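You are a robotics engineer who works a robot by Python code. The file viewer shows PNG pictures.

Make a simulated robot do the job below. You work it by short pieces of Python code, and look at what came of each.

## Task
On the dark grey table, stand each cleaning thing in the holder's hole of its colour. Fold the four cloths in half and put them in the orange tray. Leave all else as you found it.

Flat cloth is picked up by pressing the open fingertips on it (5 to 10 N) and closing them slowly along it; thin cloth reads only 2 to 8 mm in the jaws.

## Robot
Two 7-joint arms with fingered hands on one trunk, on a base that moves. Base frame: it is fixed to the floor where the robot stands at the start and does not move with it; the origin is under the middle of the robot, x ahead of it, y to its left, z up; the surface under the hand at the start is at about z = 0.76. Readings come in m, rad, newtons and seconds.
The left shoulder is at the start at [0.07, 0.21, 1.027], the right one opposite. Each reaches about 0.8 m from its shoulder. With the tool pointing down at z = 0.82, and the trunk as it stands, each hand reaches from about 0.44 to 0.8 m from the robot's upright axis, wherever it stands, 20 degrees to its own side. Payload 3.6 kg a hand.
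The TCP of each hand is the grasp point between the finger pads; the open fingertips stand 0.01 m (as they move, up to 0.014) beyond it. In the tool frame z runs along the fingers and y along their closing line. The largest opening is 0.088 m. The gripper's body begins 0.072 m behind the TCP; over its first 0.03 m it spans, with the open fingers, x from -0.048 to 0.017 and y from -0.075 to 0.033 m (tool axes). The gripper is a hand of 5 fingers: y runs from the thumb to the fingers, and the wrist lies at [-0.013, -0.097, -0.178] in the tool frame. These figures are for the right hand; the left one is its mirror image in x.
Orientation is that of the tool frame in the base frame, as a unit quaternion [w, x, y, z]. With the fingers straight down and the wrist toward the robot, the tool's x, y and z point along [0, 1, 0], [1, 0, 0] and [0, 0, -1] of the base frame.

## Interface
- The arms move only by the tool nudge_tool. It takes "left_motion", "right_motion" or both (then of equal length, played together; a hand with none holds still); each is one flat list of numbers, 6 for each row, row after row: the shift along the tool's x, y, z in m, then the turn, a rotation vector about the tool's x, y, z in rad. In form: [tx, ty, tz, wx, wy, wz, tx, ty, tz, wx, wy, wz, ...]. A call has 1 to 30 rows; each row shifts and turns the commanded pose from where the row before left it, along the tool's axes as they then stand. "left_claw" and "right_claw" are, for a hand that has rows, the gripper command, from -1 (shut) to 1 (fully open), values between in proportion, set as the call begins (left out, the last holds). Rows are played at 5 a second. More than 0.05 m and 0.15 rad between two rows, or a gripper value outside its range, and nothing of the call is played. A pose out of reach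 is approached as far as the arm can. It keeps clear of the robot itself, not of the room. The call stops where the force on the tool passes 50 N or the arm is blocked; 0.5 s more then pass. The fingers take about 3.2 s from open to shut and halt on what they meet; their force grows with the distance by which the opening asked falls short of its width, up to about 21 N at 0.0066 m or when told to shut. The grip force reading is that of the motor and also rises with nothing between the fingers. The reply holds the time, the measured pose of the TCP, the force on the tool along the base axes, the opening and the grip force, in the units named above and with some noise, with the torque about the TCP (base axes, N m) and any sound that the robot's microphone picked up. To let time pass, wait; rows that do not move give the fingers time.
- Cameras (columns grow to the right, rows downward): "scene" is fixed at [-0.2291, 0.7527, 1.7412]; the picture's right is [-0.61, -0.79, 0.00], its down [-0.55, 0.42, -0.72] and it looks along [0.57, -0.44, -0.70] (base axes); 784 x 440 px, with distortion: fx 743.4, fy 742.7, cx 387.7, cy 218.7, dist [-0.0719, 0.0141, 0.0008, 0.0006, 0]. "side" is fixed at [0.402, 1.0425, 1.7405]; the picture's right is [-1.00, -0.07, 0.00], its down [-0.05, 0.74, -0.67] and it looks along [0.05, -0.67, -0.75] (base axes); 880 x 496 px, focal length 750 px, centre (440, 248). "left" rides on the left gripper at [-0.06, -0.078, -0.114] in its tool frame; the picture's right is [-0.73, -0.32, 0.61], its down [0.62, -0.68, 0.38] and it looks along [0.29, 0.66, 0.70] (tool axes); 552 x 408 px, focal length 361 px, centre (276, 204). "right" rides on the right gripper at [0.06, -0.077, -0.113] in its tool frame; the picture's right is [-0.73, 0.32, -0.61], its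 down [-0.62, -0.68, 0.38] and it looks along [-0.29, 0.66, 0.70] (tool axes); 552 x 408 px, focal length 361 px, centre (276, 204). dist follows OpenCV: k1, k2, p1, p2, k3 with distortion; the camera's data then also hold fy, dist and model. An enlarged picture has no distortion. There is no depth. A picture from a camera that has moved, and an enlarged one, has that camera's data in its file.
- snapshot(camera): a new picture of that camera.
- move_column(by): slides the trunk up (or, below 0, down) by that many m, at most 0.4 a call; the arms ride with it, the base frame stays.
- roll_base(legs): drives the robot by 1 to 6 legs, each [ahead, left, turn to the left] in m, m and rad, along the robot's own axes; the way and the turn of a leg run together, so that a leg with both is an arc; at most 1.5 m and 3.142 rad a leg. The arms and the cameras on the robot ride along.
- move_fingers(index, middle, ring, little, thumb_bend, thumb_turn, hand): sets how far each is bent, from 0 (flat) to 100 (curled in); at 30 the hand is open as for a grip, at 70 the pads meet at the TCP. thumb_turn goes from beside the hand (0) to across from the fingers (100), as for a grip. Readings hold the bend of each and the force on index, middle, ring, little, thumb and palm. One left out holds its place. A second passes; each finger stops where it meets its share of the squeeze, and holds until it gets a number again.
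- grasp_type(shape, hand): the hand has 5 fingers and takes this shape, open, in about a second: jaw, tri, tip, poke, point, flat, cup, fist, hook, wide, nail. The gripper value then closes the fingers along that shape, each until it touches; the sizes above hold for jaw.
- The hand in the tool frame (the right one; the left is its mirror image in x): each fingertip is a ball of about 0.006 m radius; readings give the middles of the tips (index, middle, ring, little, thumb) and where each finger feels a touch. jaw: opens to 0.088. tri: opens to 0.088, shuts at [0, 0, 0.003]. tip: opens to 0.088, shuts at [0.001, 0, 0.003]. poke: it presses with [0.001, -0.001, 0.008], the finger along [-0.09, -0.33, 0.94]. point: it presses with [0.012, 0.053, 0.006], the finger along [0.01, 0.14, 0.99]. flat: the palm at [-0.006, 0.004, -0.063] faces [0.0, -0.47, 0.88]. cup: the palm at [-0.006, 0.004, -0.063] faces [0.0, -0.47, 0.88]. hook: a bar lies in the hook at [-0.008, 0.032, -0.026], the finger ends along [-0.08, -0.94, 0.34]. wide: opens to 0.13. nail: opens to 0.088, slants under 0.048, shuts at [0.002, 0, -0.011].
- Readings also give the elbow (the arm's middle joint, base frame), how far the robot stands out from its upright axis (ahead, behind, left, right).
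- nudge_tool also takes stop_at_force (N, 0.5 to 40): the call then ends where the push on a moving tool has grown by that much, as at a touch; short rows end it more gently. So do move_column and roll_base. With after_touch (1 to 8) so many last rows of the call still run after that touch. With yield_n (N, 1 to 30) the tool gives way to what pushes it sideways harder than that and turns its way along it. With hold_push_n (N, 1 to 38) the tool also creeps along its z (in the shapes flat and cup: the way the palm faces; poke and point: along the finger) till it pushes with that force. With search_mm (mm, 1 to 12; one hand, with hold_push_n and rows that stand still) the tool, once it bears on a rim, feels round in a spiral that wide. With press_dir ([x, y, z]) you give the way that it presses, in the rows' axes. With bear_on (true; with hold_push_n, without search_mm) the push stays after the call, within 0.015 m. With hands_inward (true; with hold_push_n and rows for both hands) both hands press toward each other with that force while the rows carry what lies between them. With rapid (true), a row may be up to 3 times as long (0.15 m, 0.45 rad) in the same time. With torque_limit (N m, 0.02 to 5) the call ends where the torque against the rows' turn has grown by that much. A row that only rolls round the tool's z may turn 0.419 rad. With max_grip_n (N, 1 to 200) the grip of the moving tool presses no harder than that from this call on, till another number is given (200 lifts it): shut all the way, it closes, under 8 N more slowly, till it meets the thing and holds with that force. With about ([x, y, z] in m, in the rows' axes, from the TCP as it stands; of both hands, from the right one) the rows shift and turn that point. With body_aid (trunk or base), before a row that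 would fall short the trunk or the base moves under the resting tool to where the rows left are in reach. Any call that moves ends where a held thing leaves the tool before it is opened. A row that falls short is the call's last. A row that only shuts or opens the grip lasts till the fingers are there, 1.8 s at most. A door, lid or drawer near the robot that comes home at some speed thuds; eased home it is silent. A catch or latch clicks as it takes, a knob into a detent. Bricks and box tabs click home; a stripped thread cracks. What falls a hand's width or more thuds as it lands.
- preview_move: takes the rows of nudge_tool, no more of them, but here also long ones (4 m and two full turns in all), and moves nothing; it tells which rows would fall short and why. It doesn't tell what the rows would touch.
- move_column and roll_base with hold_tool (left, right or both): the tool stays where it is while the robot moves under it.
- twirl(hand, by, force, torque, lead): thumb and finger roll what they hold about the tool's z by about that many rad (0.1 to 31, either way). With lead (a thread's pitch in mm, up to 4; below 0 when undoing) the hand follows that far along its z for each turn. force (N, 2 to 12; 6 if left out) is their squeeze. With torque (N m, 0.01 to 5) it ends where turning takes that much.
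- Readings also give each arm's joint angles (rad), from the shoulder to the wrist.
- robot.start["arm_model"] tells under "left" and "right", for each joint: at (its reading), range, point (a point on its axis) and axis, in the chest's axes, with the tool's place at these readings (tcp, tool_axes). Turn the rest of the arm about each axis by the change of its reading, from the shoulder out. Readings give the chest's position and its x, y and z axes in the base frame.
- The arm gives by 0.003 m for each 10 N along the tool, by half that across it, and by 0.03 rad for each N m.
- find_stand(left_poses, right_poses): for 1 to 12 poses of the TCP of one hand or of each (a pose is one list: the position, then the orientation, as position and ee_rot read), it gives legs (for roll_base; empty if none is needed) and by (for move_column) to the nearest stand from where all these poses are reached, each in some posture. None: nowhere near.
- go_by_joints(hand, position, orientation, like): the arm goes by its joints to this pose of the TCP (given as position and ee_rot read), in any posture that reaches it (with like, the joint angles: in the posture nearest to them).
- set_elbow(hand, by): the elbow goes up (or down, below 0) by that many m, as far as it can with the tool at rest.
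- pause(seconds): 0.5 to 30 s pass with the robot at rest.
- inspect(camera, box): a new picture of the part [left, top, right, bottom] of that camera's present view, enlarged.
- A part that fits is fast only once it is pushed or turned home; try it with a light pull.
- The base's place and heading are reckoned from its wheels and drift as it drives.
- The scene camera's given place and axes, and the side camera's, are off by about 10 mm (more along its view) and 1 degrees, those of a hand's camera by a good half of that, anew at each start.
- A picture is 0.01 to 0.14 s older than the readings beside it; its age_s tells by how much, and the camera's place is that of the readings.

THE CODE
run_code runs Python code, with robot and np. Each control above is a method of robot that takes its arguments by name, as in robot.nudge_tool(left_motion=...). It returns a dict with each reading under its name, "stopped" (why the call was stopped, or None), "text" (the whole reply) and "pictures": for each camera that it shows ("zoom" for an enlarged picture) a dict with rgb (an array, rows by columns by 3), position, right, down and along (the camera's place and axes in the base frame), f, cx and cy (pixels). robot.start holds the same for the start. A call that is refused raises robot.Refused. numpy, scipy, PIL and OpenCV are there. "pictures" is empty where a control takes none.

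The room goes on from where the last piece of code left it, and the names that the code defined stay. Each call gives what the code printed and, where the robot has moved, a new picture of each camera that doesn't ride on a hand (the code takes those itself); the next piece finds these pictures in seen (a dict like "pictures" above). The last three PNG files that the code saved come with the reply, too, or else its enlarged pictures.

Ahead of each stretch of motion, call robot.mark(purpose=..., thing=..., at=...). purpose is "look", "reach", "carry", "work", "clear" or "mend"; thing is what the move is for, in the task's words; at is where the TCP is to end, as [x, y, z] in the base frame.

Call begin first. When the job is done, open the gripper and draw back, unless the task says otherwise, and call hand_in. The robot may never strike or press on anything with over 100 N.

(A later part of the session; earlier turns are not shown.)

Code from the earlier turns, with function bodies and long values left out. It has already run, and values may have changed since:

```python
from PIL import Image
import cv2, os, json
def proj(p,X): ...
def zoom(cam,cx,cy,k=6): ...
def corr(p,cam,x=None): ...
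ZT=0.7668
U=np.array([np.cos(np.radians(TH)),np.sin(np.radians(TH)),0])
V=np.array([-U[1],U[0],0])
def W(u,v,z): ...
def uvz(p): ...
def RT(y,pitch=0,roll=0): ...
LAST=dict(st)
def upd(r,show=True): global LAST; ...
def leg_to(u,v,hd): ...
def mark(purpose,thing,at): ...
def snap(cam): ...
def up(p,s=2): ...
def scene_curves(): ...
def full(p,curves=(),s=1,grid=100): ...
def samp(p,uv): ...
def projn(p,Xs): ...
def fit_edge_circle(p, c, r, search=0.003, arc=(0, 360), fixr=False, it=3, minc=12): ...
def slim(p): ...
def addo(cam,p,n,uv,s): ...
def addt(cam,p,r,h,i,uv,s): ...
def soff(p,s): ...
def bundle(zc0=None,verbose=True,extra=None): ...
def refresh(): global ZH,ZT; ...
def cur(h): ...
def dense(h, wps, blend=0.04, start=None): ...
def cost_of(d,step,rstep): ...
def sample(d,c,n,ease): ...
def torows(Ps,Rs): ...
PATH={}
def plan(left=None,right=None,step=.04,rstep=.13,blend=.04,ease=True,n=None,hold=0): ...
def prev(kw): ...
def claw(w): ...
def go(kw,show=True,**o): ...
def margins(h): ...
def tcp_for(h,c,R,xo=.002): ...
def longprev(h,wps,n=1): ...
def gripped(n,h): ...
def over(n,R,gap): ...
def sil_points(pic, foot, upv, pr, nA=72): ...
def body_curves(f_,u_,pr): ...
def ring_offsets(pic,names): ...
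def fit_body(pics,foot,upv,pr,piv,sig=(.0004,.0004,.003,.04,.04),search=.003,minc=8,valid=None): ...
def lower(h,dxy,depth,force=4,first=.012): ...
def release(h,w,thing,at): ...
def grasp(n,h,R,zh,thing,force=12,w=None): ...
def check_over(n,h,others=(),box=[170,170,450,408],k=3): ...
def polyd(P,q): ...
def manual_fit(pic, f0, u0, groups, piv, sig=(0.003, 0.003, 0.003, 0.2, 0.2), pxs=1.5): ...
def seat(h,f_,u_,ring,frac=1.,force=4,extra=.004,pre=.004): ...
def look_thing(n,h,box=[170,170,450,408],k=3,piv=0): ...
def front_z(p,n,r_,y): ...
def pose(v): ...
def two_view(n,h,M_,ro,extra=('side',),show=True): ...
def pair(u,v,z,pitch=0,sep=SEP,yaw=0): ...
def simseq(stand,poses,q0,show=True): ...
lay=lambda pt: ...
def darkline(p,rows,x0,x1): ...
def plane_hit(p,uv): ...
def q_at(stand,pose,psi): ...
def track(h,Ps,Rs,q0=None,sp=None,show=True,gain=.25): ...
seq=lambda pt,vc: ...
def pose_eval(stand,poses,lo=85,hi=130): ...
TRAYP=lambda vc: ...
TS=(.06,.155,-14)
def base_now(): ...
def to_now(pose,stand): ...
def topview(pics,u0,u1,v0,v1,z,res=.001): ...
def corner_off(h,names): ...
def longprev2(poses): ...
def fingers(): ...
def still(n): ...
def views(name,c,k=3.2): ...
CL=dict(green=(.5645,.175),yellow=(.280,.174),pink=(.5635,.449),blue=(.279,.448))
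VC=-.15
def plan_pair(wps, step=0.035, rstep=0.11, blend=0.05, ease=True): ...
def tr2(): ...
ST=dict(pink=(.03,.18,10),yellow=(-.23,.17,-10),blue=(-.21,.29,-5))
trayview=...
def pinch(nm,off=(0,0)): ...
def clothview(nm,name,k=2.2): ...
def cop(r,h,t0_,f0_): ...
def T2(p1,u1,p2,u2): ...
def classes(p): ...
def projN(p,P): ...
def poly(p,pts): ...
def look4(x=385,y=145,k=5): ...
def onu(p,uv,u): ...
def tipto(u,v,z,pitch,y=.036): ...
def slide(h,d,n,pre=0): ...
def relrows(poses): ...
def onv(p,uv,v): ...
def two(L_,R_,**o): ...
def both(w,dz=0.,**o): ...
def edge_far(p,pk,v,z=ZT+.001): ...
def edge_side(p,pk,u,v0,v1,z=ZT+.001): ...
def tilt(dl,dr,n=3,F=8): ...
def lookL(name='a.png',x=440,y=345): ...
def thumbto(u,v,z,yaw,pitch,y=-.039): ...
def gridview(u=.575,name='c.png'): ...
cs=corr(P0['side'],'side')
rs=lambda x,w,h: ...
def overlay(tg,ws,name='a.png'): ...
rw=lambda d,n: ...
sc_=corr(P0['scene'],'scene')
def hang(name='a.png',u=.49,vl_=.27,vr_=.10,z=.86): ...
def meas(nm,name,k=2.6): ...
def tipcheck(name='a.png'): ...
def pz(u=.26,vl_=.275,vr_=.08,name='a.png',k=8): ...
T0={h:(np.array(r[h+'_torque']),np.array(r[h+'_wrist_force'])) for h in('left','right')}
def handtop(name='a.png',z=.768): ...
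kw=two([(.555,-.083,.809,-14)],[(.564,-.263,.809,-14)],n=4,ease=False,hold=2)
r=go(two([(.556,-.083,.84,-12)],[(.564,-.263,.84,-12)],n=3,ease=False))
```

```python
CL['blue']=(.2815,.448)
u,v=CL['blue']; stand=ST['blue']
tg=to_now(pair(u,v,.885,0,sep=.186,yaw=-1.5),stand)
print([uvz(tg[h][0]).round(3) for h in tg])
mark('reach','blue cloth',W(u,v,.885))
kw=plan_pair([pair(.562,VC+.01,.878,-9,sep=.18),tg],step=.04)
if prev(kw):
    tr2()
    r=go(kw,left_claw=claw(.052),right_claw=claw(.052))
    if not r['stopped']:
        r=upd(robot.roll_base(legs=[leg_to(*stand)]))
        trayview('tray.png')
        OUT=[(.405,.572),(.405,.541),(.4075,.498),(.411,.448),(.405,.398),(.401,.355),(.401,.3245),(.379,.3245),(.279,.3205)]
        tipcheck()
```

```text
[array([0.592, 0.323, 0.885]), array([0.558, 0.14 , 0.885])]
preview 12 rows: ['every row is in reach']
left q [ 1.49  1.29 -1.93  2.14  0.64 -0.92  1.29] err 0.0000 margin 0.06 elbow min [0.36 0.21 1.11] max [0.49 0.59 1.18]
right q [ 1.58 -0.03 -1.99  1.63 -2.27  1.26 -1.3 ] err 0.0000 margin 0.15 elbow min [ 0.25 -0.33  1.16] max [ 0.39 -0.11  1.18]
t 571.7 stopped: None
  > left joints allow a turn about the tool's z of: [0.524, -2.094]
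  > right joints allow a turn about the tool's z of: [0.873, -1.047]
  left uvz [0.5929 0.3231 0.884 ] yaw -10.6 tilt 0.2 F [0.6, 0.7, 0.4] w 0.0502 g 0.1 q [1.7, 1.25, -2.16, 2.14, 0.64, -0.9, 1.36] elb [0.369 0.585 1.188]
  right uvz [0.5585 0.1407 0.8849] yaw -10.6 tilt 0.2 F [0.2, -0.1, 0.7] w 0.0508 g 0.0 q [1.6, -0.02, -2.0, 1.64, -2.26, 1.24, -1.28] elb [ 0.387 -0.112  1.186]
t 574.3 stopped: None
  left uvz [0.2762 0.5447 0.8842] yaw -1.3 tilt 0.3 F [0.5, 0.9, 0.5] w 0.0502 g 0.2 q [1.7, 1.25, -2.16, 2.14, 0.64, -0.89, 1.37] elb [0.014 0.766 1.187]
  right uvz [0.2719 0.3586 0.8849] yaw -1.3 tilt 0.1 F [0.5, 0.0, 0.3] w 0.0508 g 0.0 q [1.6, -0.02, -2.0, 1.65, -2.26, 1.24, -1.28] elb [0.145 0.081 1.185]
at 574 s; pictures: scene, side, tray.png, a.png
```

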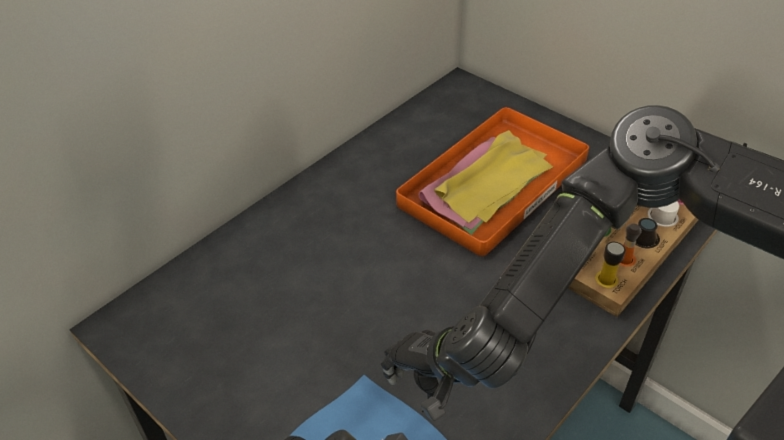

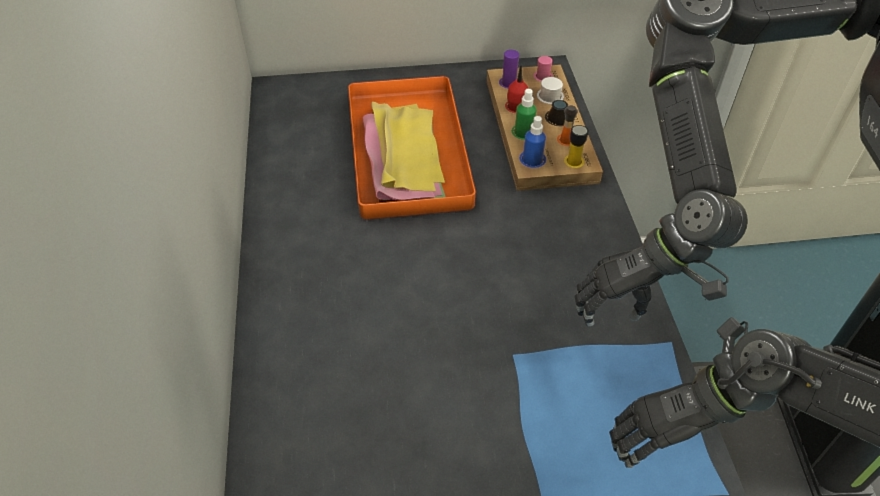

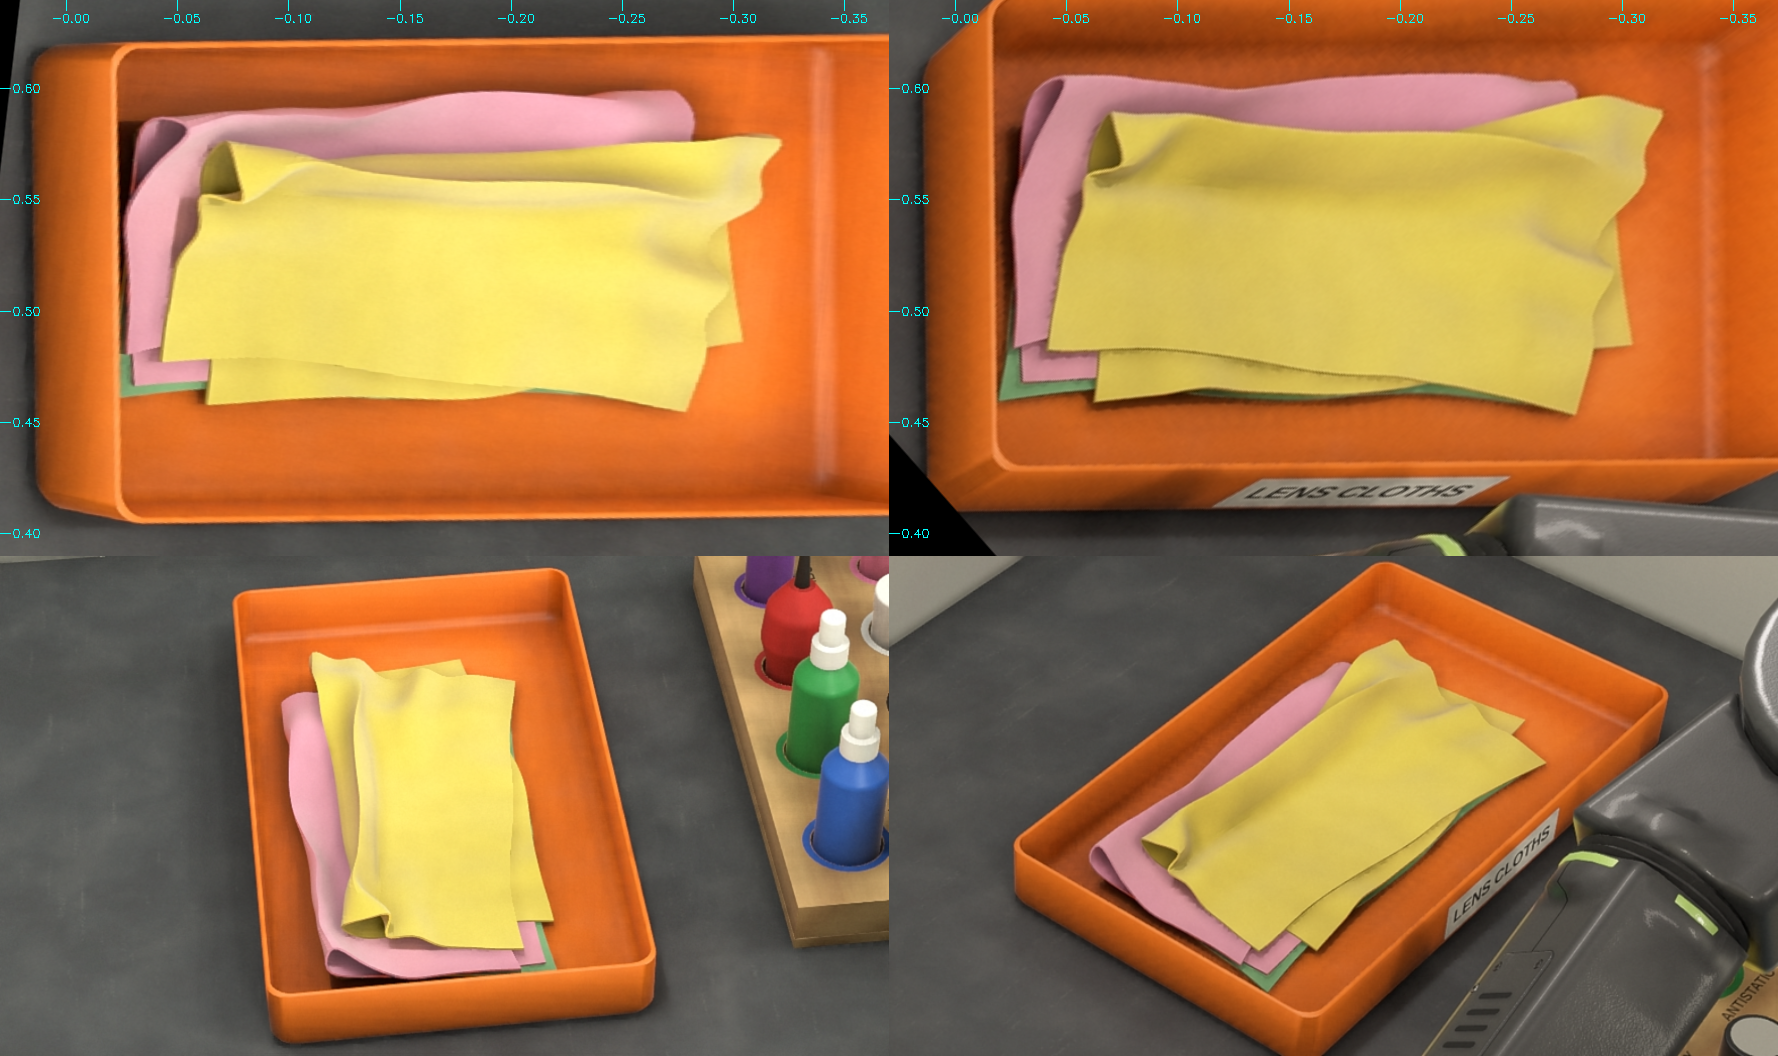

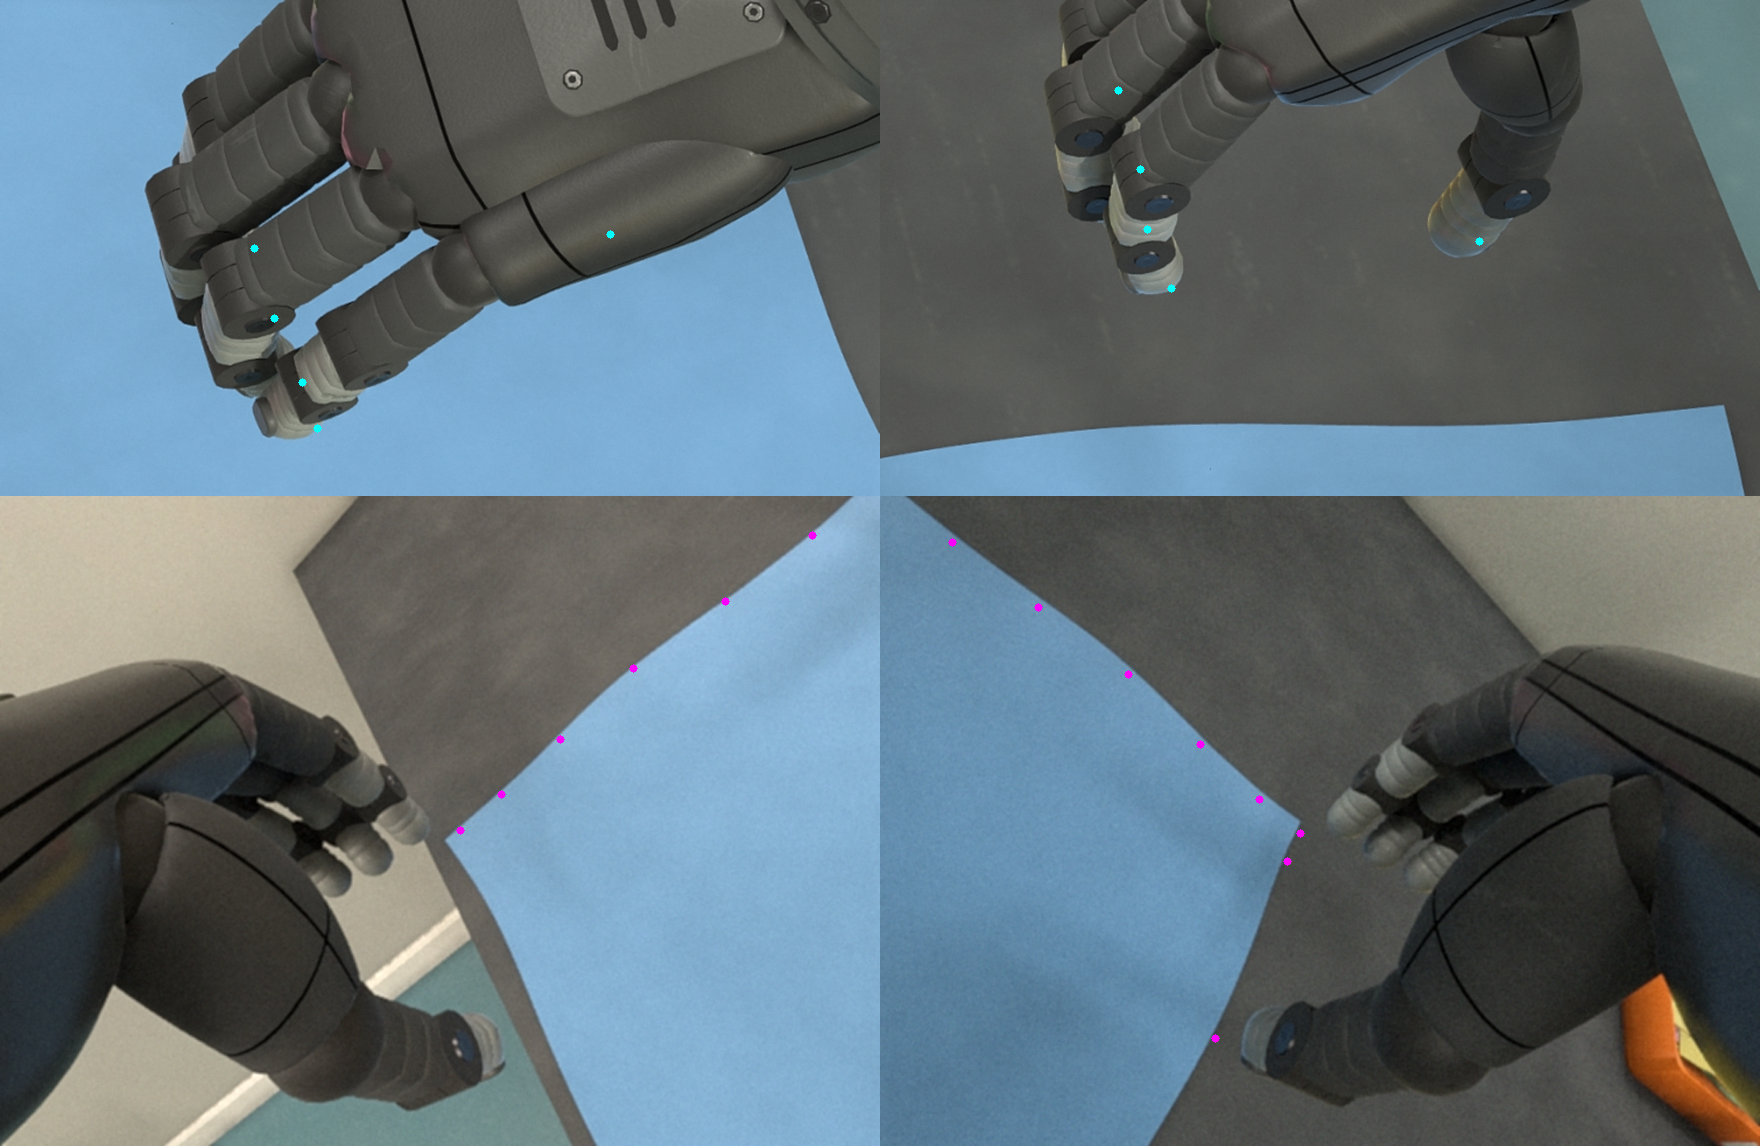

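```python
import itertools
for roll in(6,-6):
    R=RT(-25,-16,roll); print(roll,[uvz(R@np.array(q)).round(4) for q in([.005,.012,.003],[-.009,.012,.003],[-.023,.012,0],[-.036,.013,-.011],[0,-.012,.003],[-.013,-.097,-.178],[.06,-.077,-.113])])
a=corr(zoom('side',415,112,9),'side'); b=corr(zoom('scene',530,155,9),'scene')
tv=topview([a,b],.43,.53,-.345,-.235,ZT+.004,.00013)
Image.fromarray(np.hstack(tv)).save('a.png')
```

```text
6 [array([ 0.0121,  0.0002, -0.0057]), array([ 0.0058, -0.0122, -0.0071]), array([ 0.0002, -0.0253, -0.0056]), array([-0.0025, -0.0396,  0.0033]), array([-0.0111,  0.0055,  0.0004]), array([-0.0539, -0.0096,  0.1956]), array([-0.0172,  0.0608,  0.1353])]
-6 [array([ 0.0115, -0.0002, -0.0067]), array([ 0.006 , -0.013 , -0.0053]), array([ 0.0014, -0.0259, -0.001 ]), array([ 0.0004, -0.0384,  0.0105]), array([-0.0113,  0.0049,  0.0004]), array([-0.0375,  0.0238,  0.1982]), array([-0.0104,  0.0837,  0.1232])]
at 574 s; pictures: a.png
```

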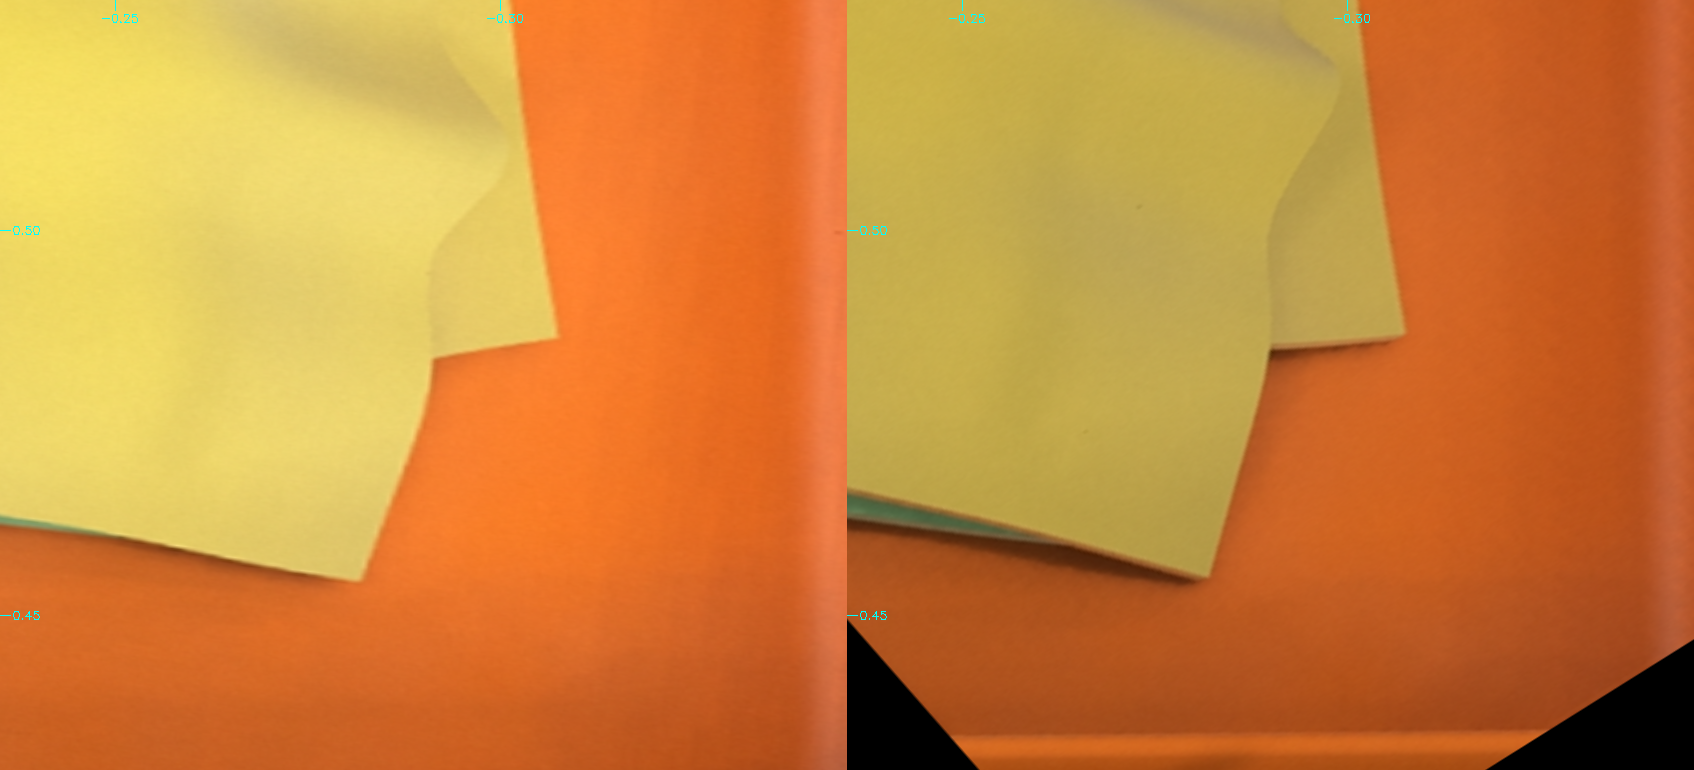

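```python
Rf=RT(-25,-16,-6); IDX=np.array([.005,.012,.003])
def idxto(u,v,z,R=Rf): return (W(u,v,z)-R@IDX,R)
mark('mend','yellow cloth',idxto(.465,-.279,.80)[0])
r=upd(robot.roll_base(legs=[leg_to(*TS)]))
kw=plan(right=[(W(.53,-.08,.88),RT(-15,-8,-2)),idxto(.468,-.27,.85),idxto(.465,-.279,.797)],step=.04)
ok=prev(kw); track('right',*PATH['right'])
```

```text
t 576.9 stopped: None
  left uvz [0.5847 0.3332 0.8836] yaw -10.0 tilt 0.3 F [0.9, 1.0, 0.7] w 0.0502 g 0.2 q [1.7, 1.25, -2.16, 2.14, 0.64, -0.89, 1.36] elb [0.357 0.593 1.187]
  right uvz [0.5525 0.1502 0.884 ] yaw -10.0 tilt 0.1 F [0.4, 0.4, 0.6] w 0.0508 g 0.0 q [1.6, -0.02, -2.0, 1.64, -2.26, 1.24, -1.28] elb [ 0.384 -0.104  1.185]
preview 14 rows: ['every row is in reach']
right q [ 1.46  1.06 -2.03  1.75 -2.19  0.93 -1.99] err 0.0000 margin 0.21 elbow min [ 0.19 -0.35  1.16] max [ 0.39 -0.1   1.21]
at 577 s; pictures: scene, side
```

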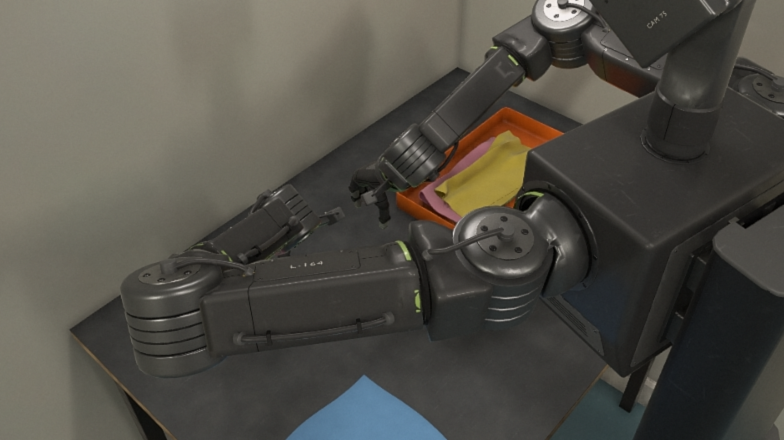

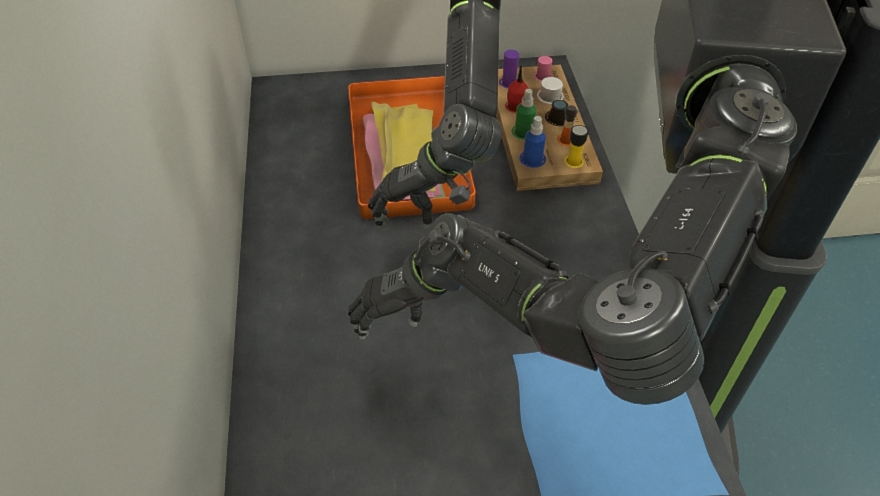

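```python
r=go(kw,right_claw=claw(.013)); fingers()
def cornercheck(name='a.png'):
    p,R=cur('right'); tip=p+R@np.array(LAST['right_fingertips'][0]); print('index tip',uvz(tip).round(4))
    out=[]
    for cam,c_ in(('side',cs),('scene',sc_)):
        uv=proj(c_,W(.47,-.285,.78)); z=corr(zoom(cam,uv[0],uv[1],9),cam); im=z['rgb'].copy()
        for q in LAST['right_fingertips']: cv2.circle(im,tuple(np.int32(proj(z,p+R@np.array(q)))),3,(0,255,255),-1)
        out.append(rs(im,880,496))
    z=snap('right'); im=rs(z['rgb'],880,650).copy(); q=tip.copy(); q[2]=.766
    cv2.circle(im,tuple(np.int32(np.array(proj(z,q))*880/552)),6,(255,0,255),2)
    tv=topview([z],.43,.53,-.345,-.235,.766,.00016)[0]
    Image.fromarray(np.vstack([np.hstack(out),np.hstack([im,rs(tv,880,650)])])).save(name)
cornercheck()
```

```text
t 581.1 stopped: None
  > right joints allow a turn about the tool's z of: [1.396, -0.524]
  right uvz [ 0.453  -0.2783  0.8035] yaw -24.9 tilt 17.0 F [0.4, 0.1, 1.1] w 0.0121 g 0.2 q [1.52, 1.05, -2.12, 1.76, -2.18, 0.9, -1.96] elb [ 0.19  -0.352  1.165]
  left tips [[-0.0049, 0.0318, 0.0036], [0.0089, 0.0319, 0.0031], [0.0227, 0.0313, 0.0], [-0.0005, -0.0319, 0.0019]] f [0.0, 0.1, 0.1, 0.0, 0.0, 0.1]
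  right tips [[0.0053, 0.0121, 0.0041], [-0.0089, 0.0125, 0.0027], [-0.0235, 0.0124, 0.0009], [0.0004, -0.0131, 0.0029]] f [0.0, 0.0, 0.0, 0.0, 0.0, 0.0]
index tip [ 0.4644 -0.2783  0.7957]
at 581 s; pictures: scene, side, a.png
```

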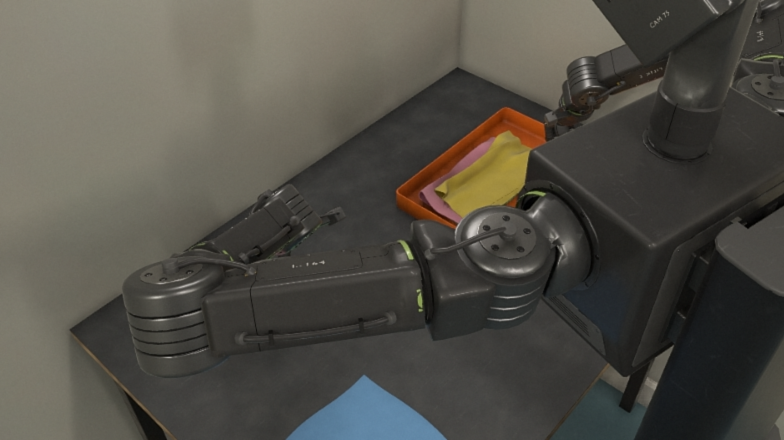

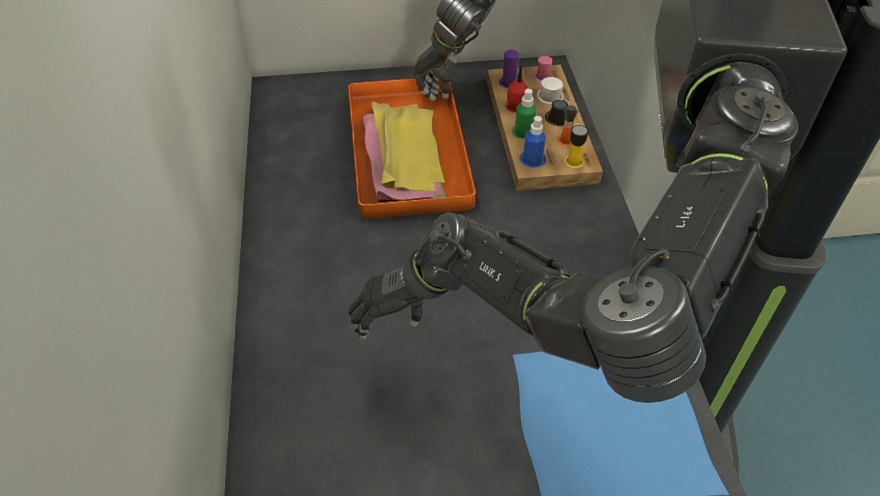

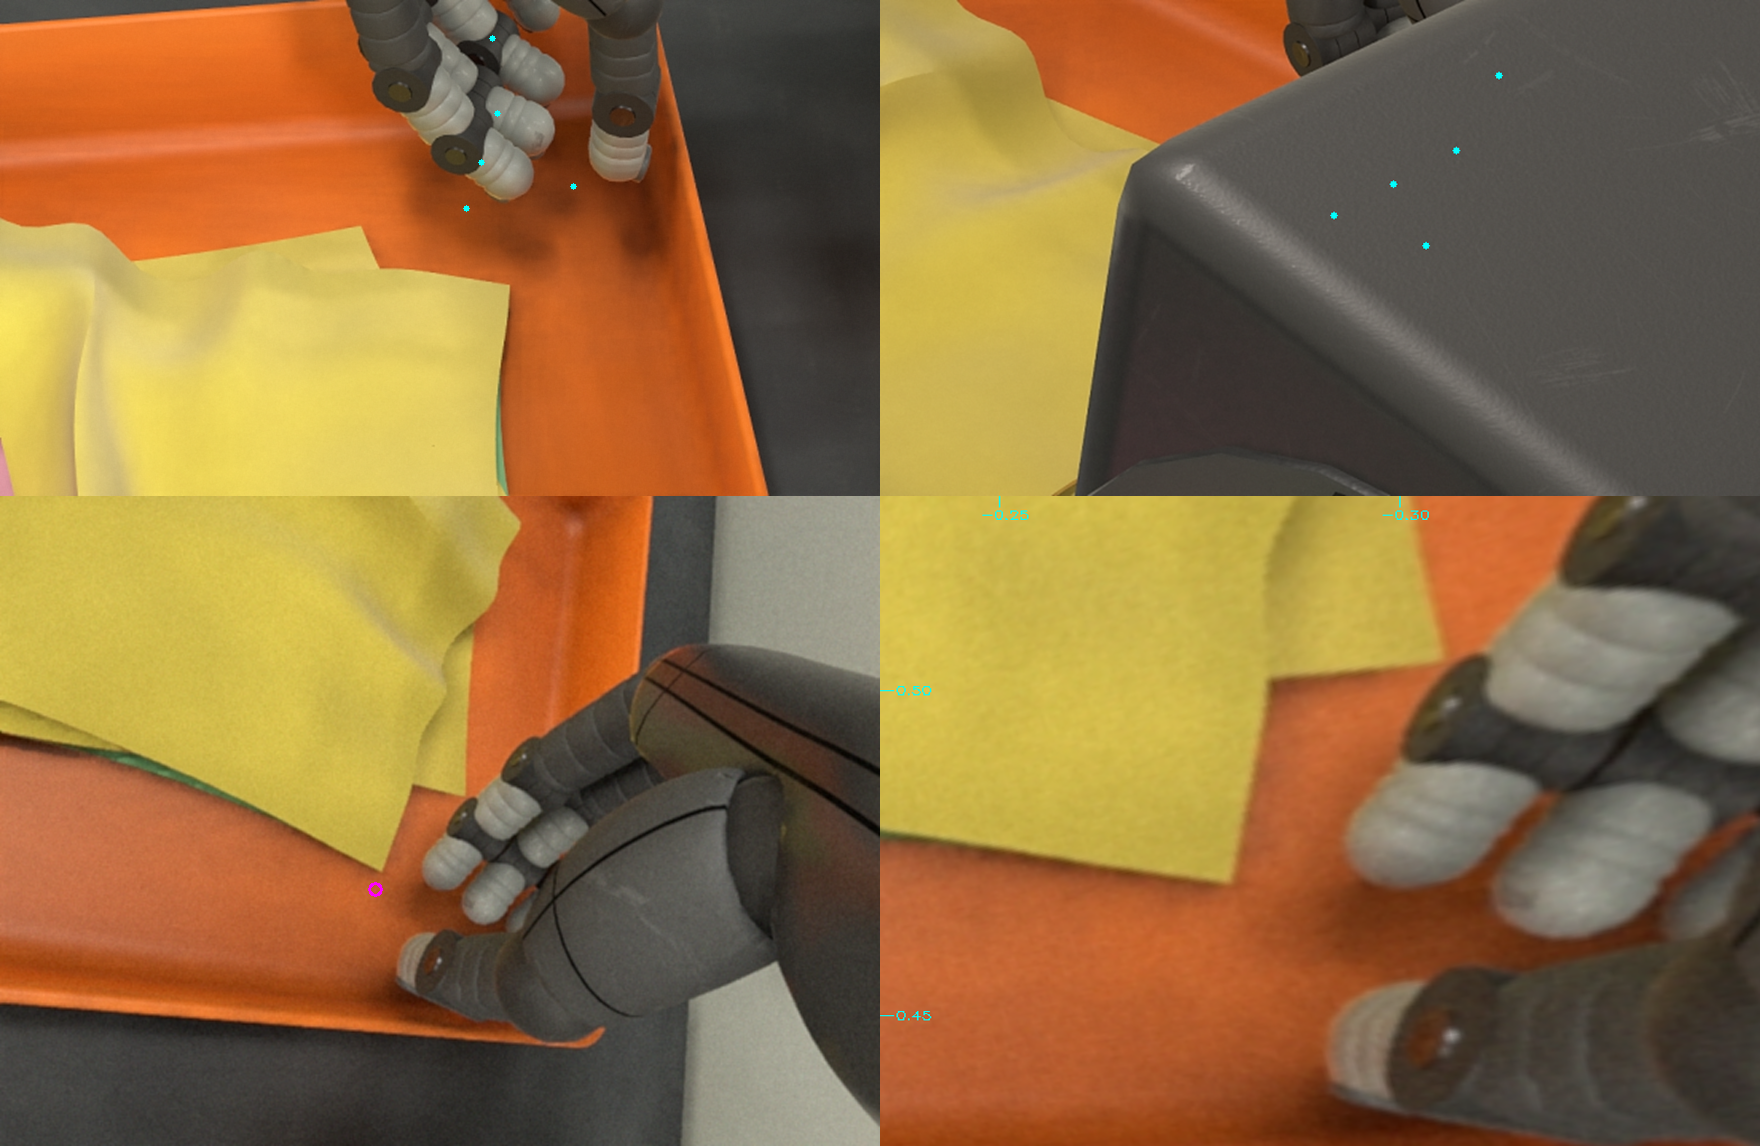

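```python
mark('mend','yellow cloth',idxto(.4775,-.275,.772)[0])
r=go(plan(right=[idxto(.477,-.2755,.787),idxto(.4775,-.275,.7755)],step=.008,hold=1),show=False)
T0['right']=(np.array(r['right_torque']),np.array(r['right_wrist_force']))
r=go(dict(right_motion=[0.]*6*5),hold_push_n=3.5)
cornercheck()
```

```text
t 584.0 stopped: None
  > right joints allow a turn about the tool's z of: [1.571, -0.524]
  right uvz [ 0.4658 -0.2745  0.7806] yaw -24.9 tilt 17.0 F [0.5, 0.4, 1.1] w 0.0121 g 0.0 q [1.46, 0.98, -2.12, 1.66, -2.18, 0.85, -1.94] elb [ 0.208 -0.342  1.153]
index tip [ 0.4772 -0.2745  0.7728]
at 584 s; pictures: scene, side, a.png
```

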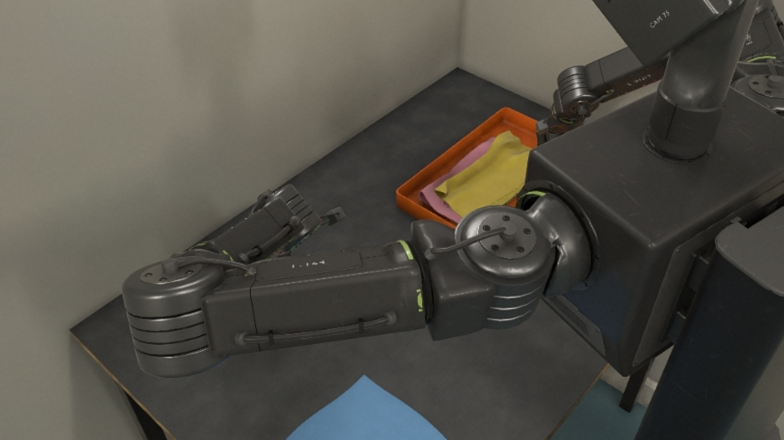

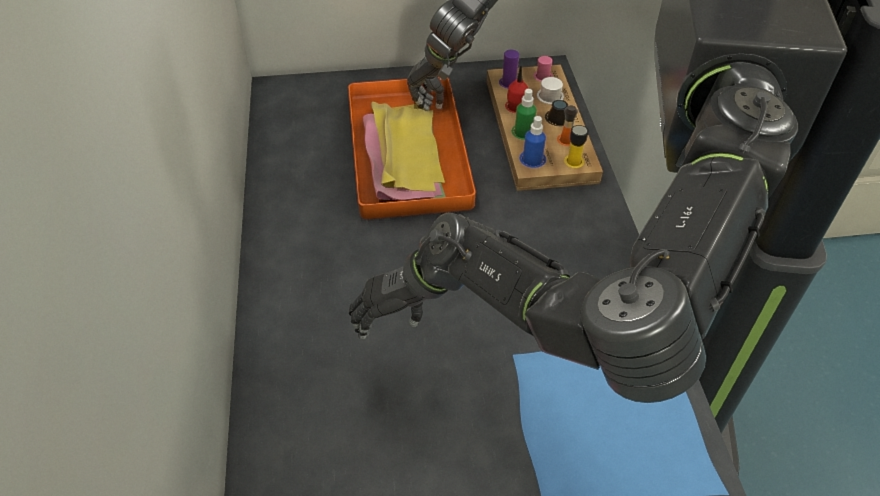

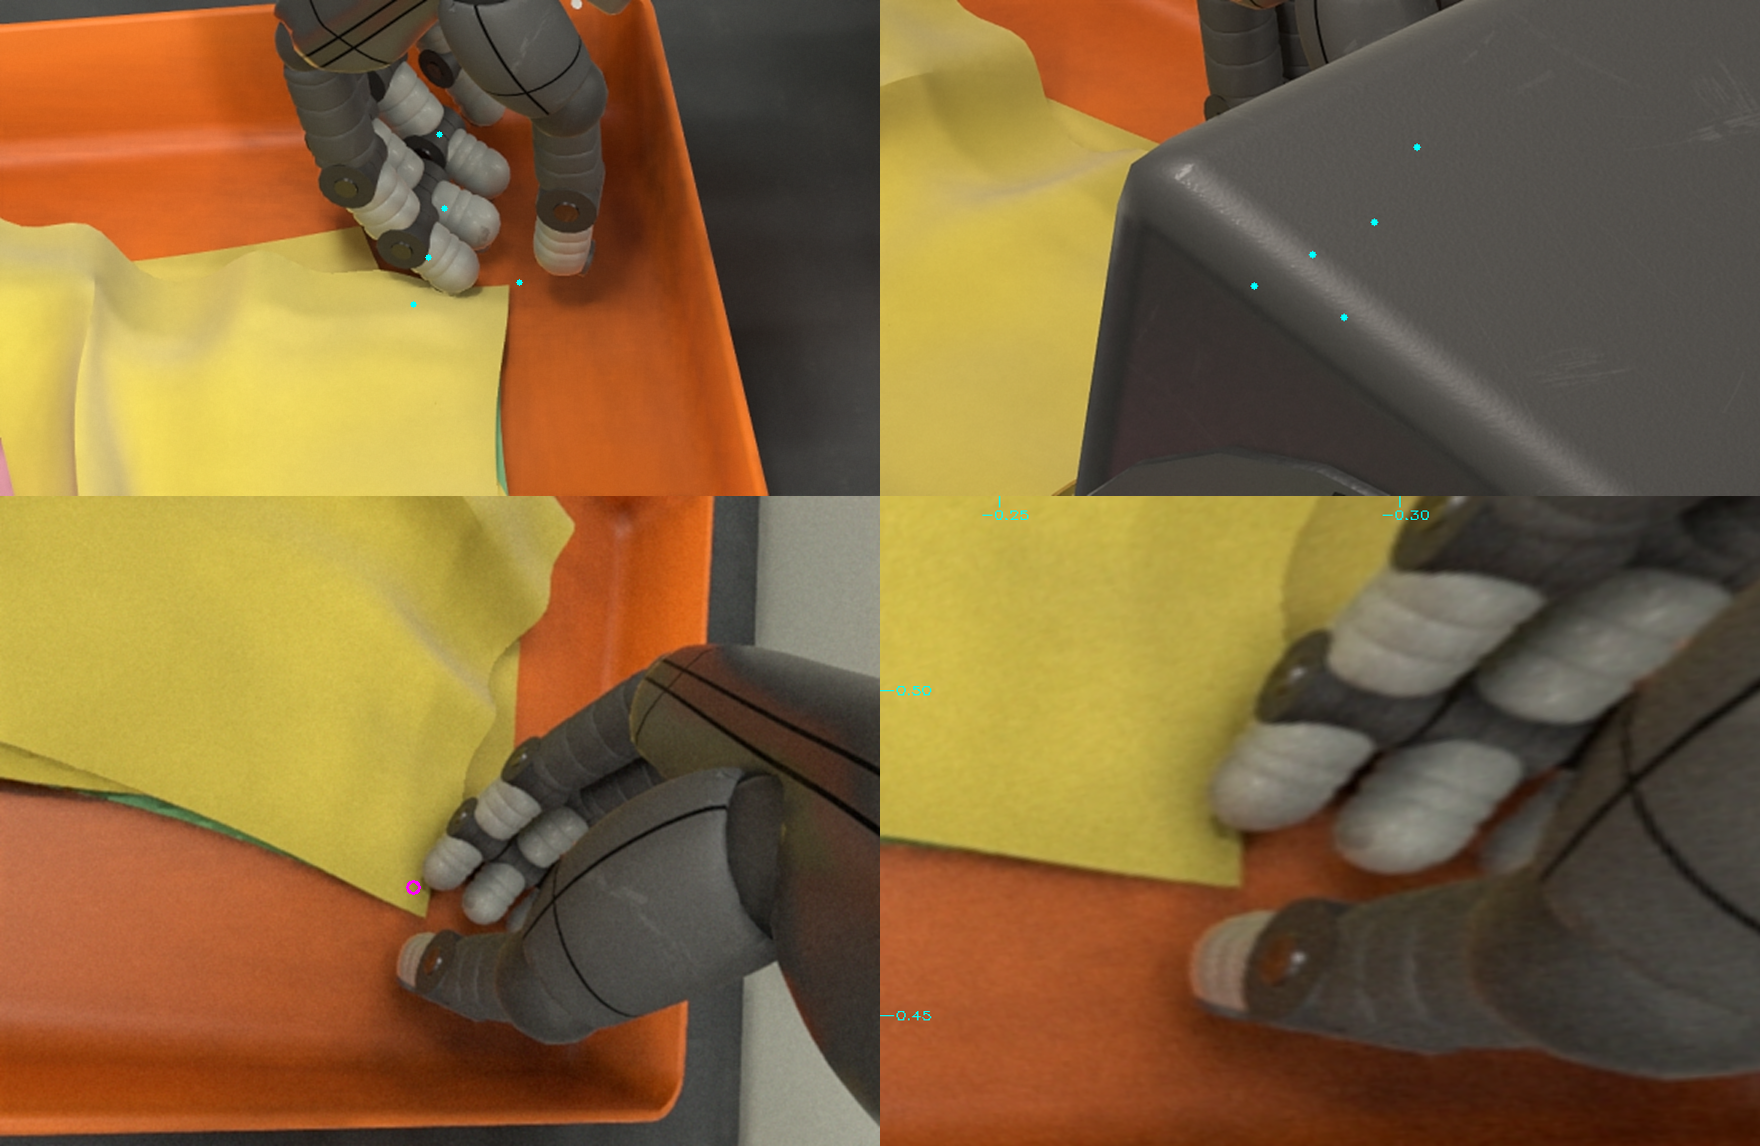

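```python
r=go(plan(right=[idxto(.4785,-.2725,.776),idxto(.4785,-.2695,.7735)],n=2,ease=False),show=False)
r=go(dict(right_motion=[0.]*6*5),hold_push_n=4.5)
cornercheck()
```

```text
t 586.7 stopped: None
  > right joints allow a turn about the tool's z of: [1.571, -0.524]
  right uvz [ 0.4663 -0.2693  0.7782] yaw -24.9 tilt 16.9 F [0.8, 0.0, 3.6] w 0.0138 g 0.1 q [1.45, 0.96, -2.11, 1.67, -2.2, 0.86, -1.92] elb [ 0.211 -0.341  1.151]
index tip [ 0.4782 -0.2695  0.7712]
at 587 s; pictures: scene, side, a.png
```

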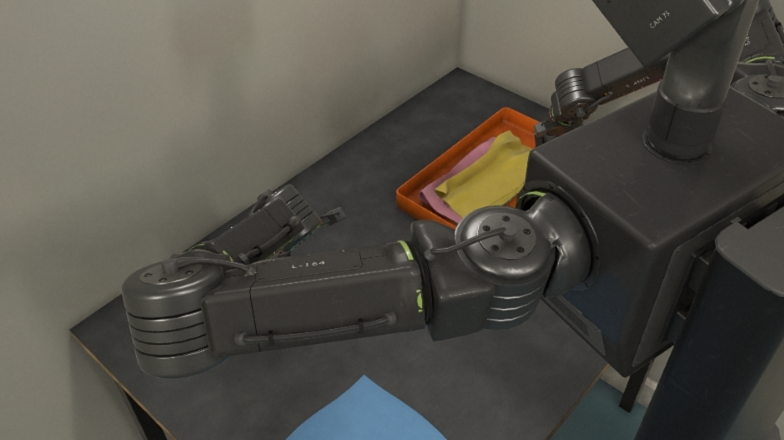

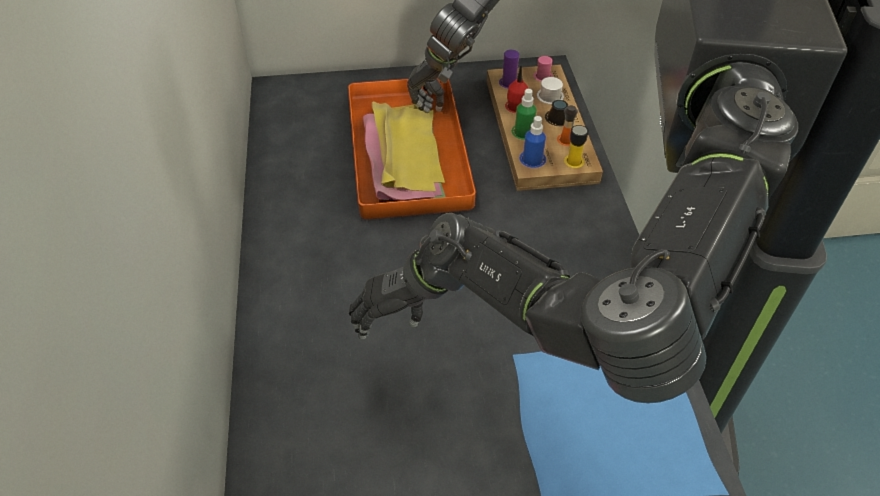

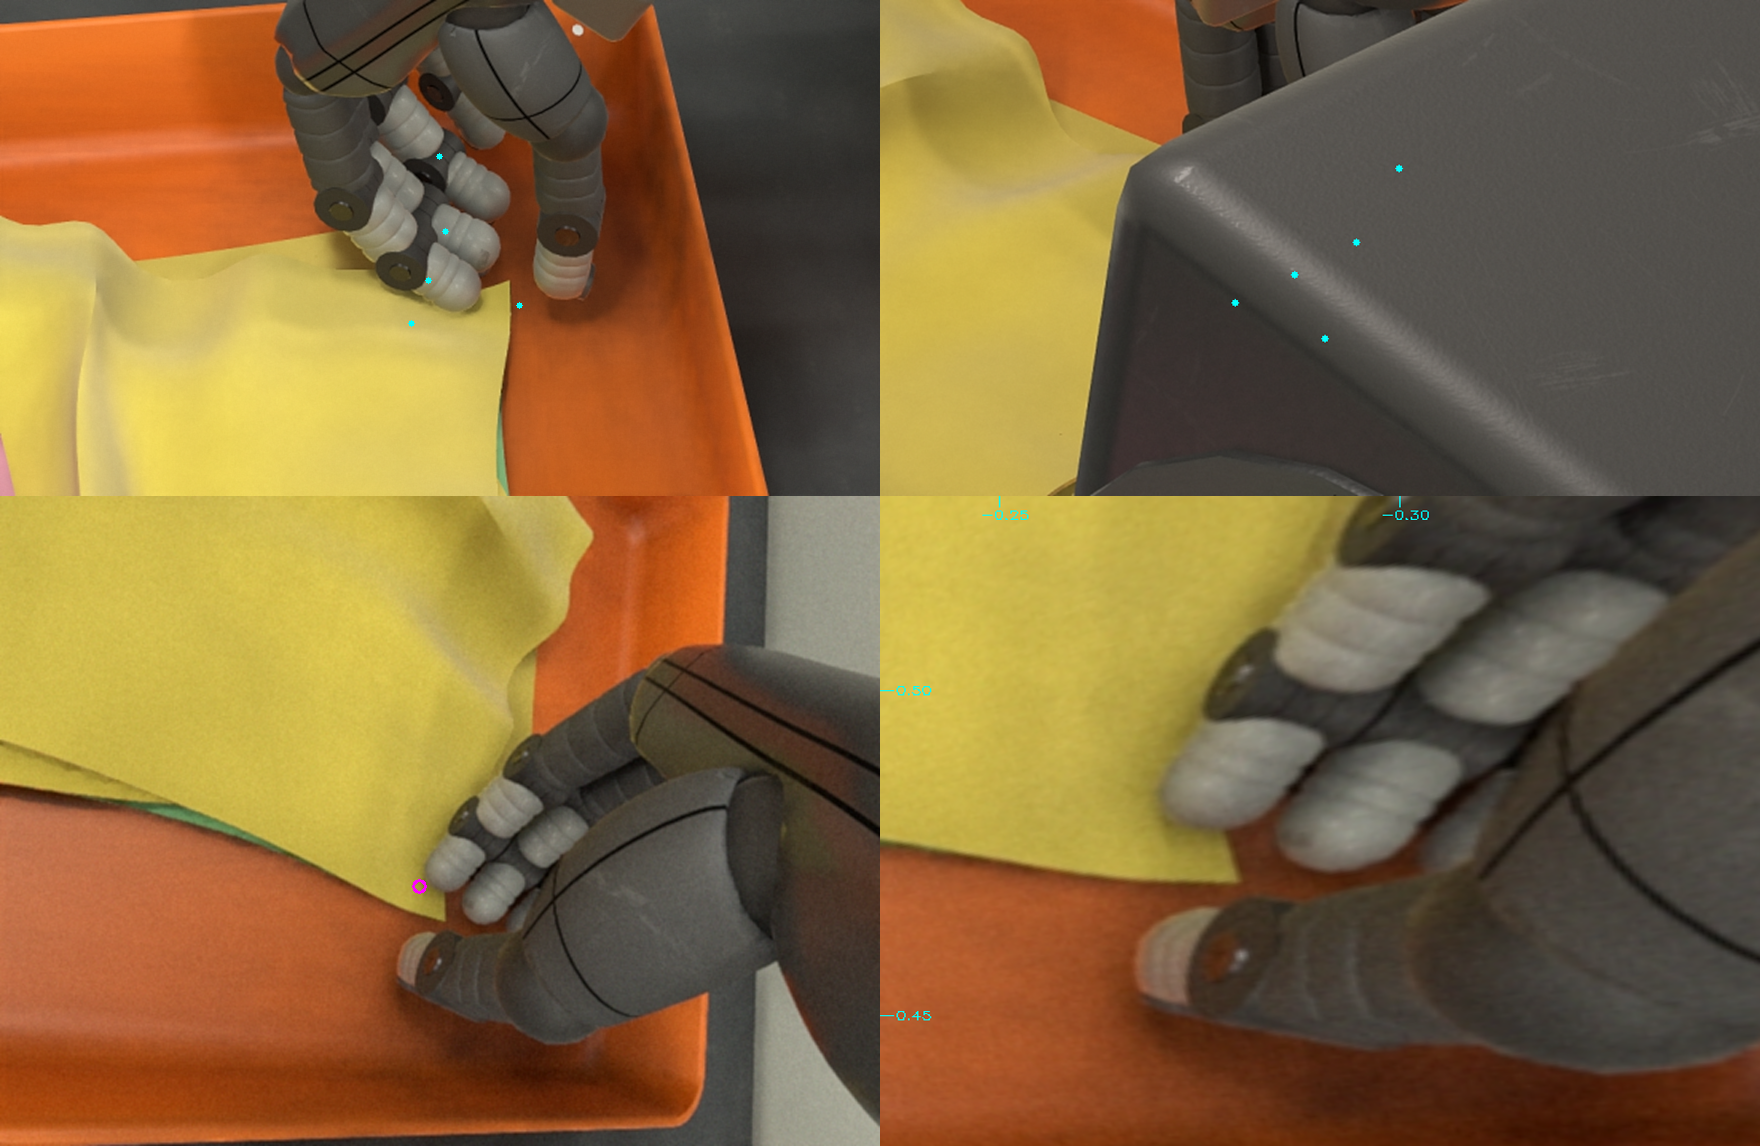

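```python
mark('mend','yellow cloth',idxto(.4905,-.289,.772)[0])
r=go(dict(right_motion=slide('right',U*.012-V*.0195,6,1)),hold_push_n=4.5)
cornercheck(); trayview('tray.png')
```

```text
t 588.6 stopped: None
  > right joints allow a turn about the tool's z of: [1.571, -0.524]
  right uvz [ 0.4772 -0.2873  0.778 ] yaw -24.9 tilt 16.9 F [-1.0, 1.1, 6.1] w 0.013 g 0.0 q [1.45, 0.95, -2.11, 1.58, -2.13, 0.82, -2.0] elb [ 0.214 -0.339  1.15 ]
index tip [ 0.4882 -0.2881  0.771 ]
at 589 s; pictures: scene, side, a.png, tray.png
```

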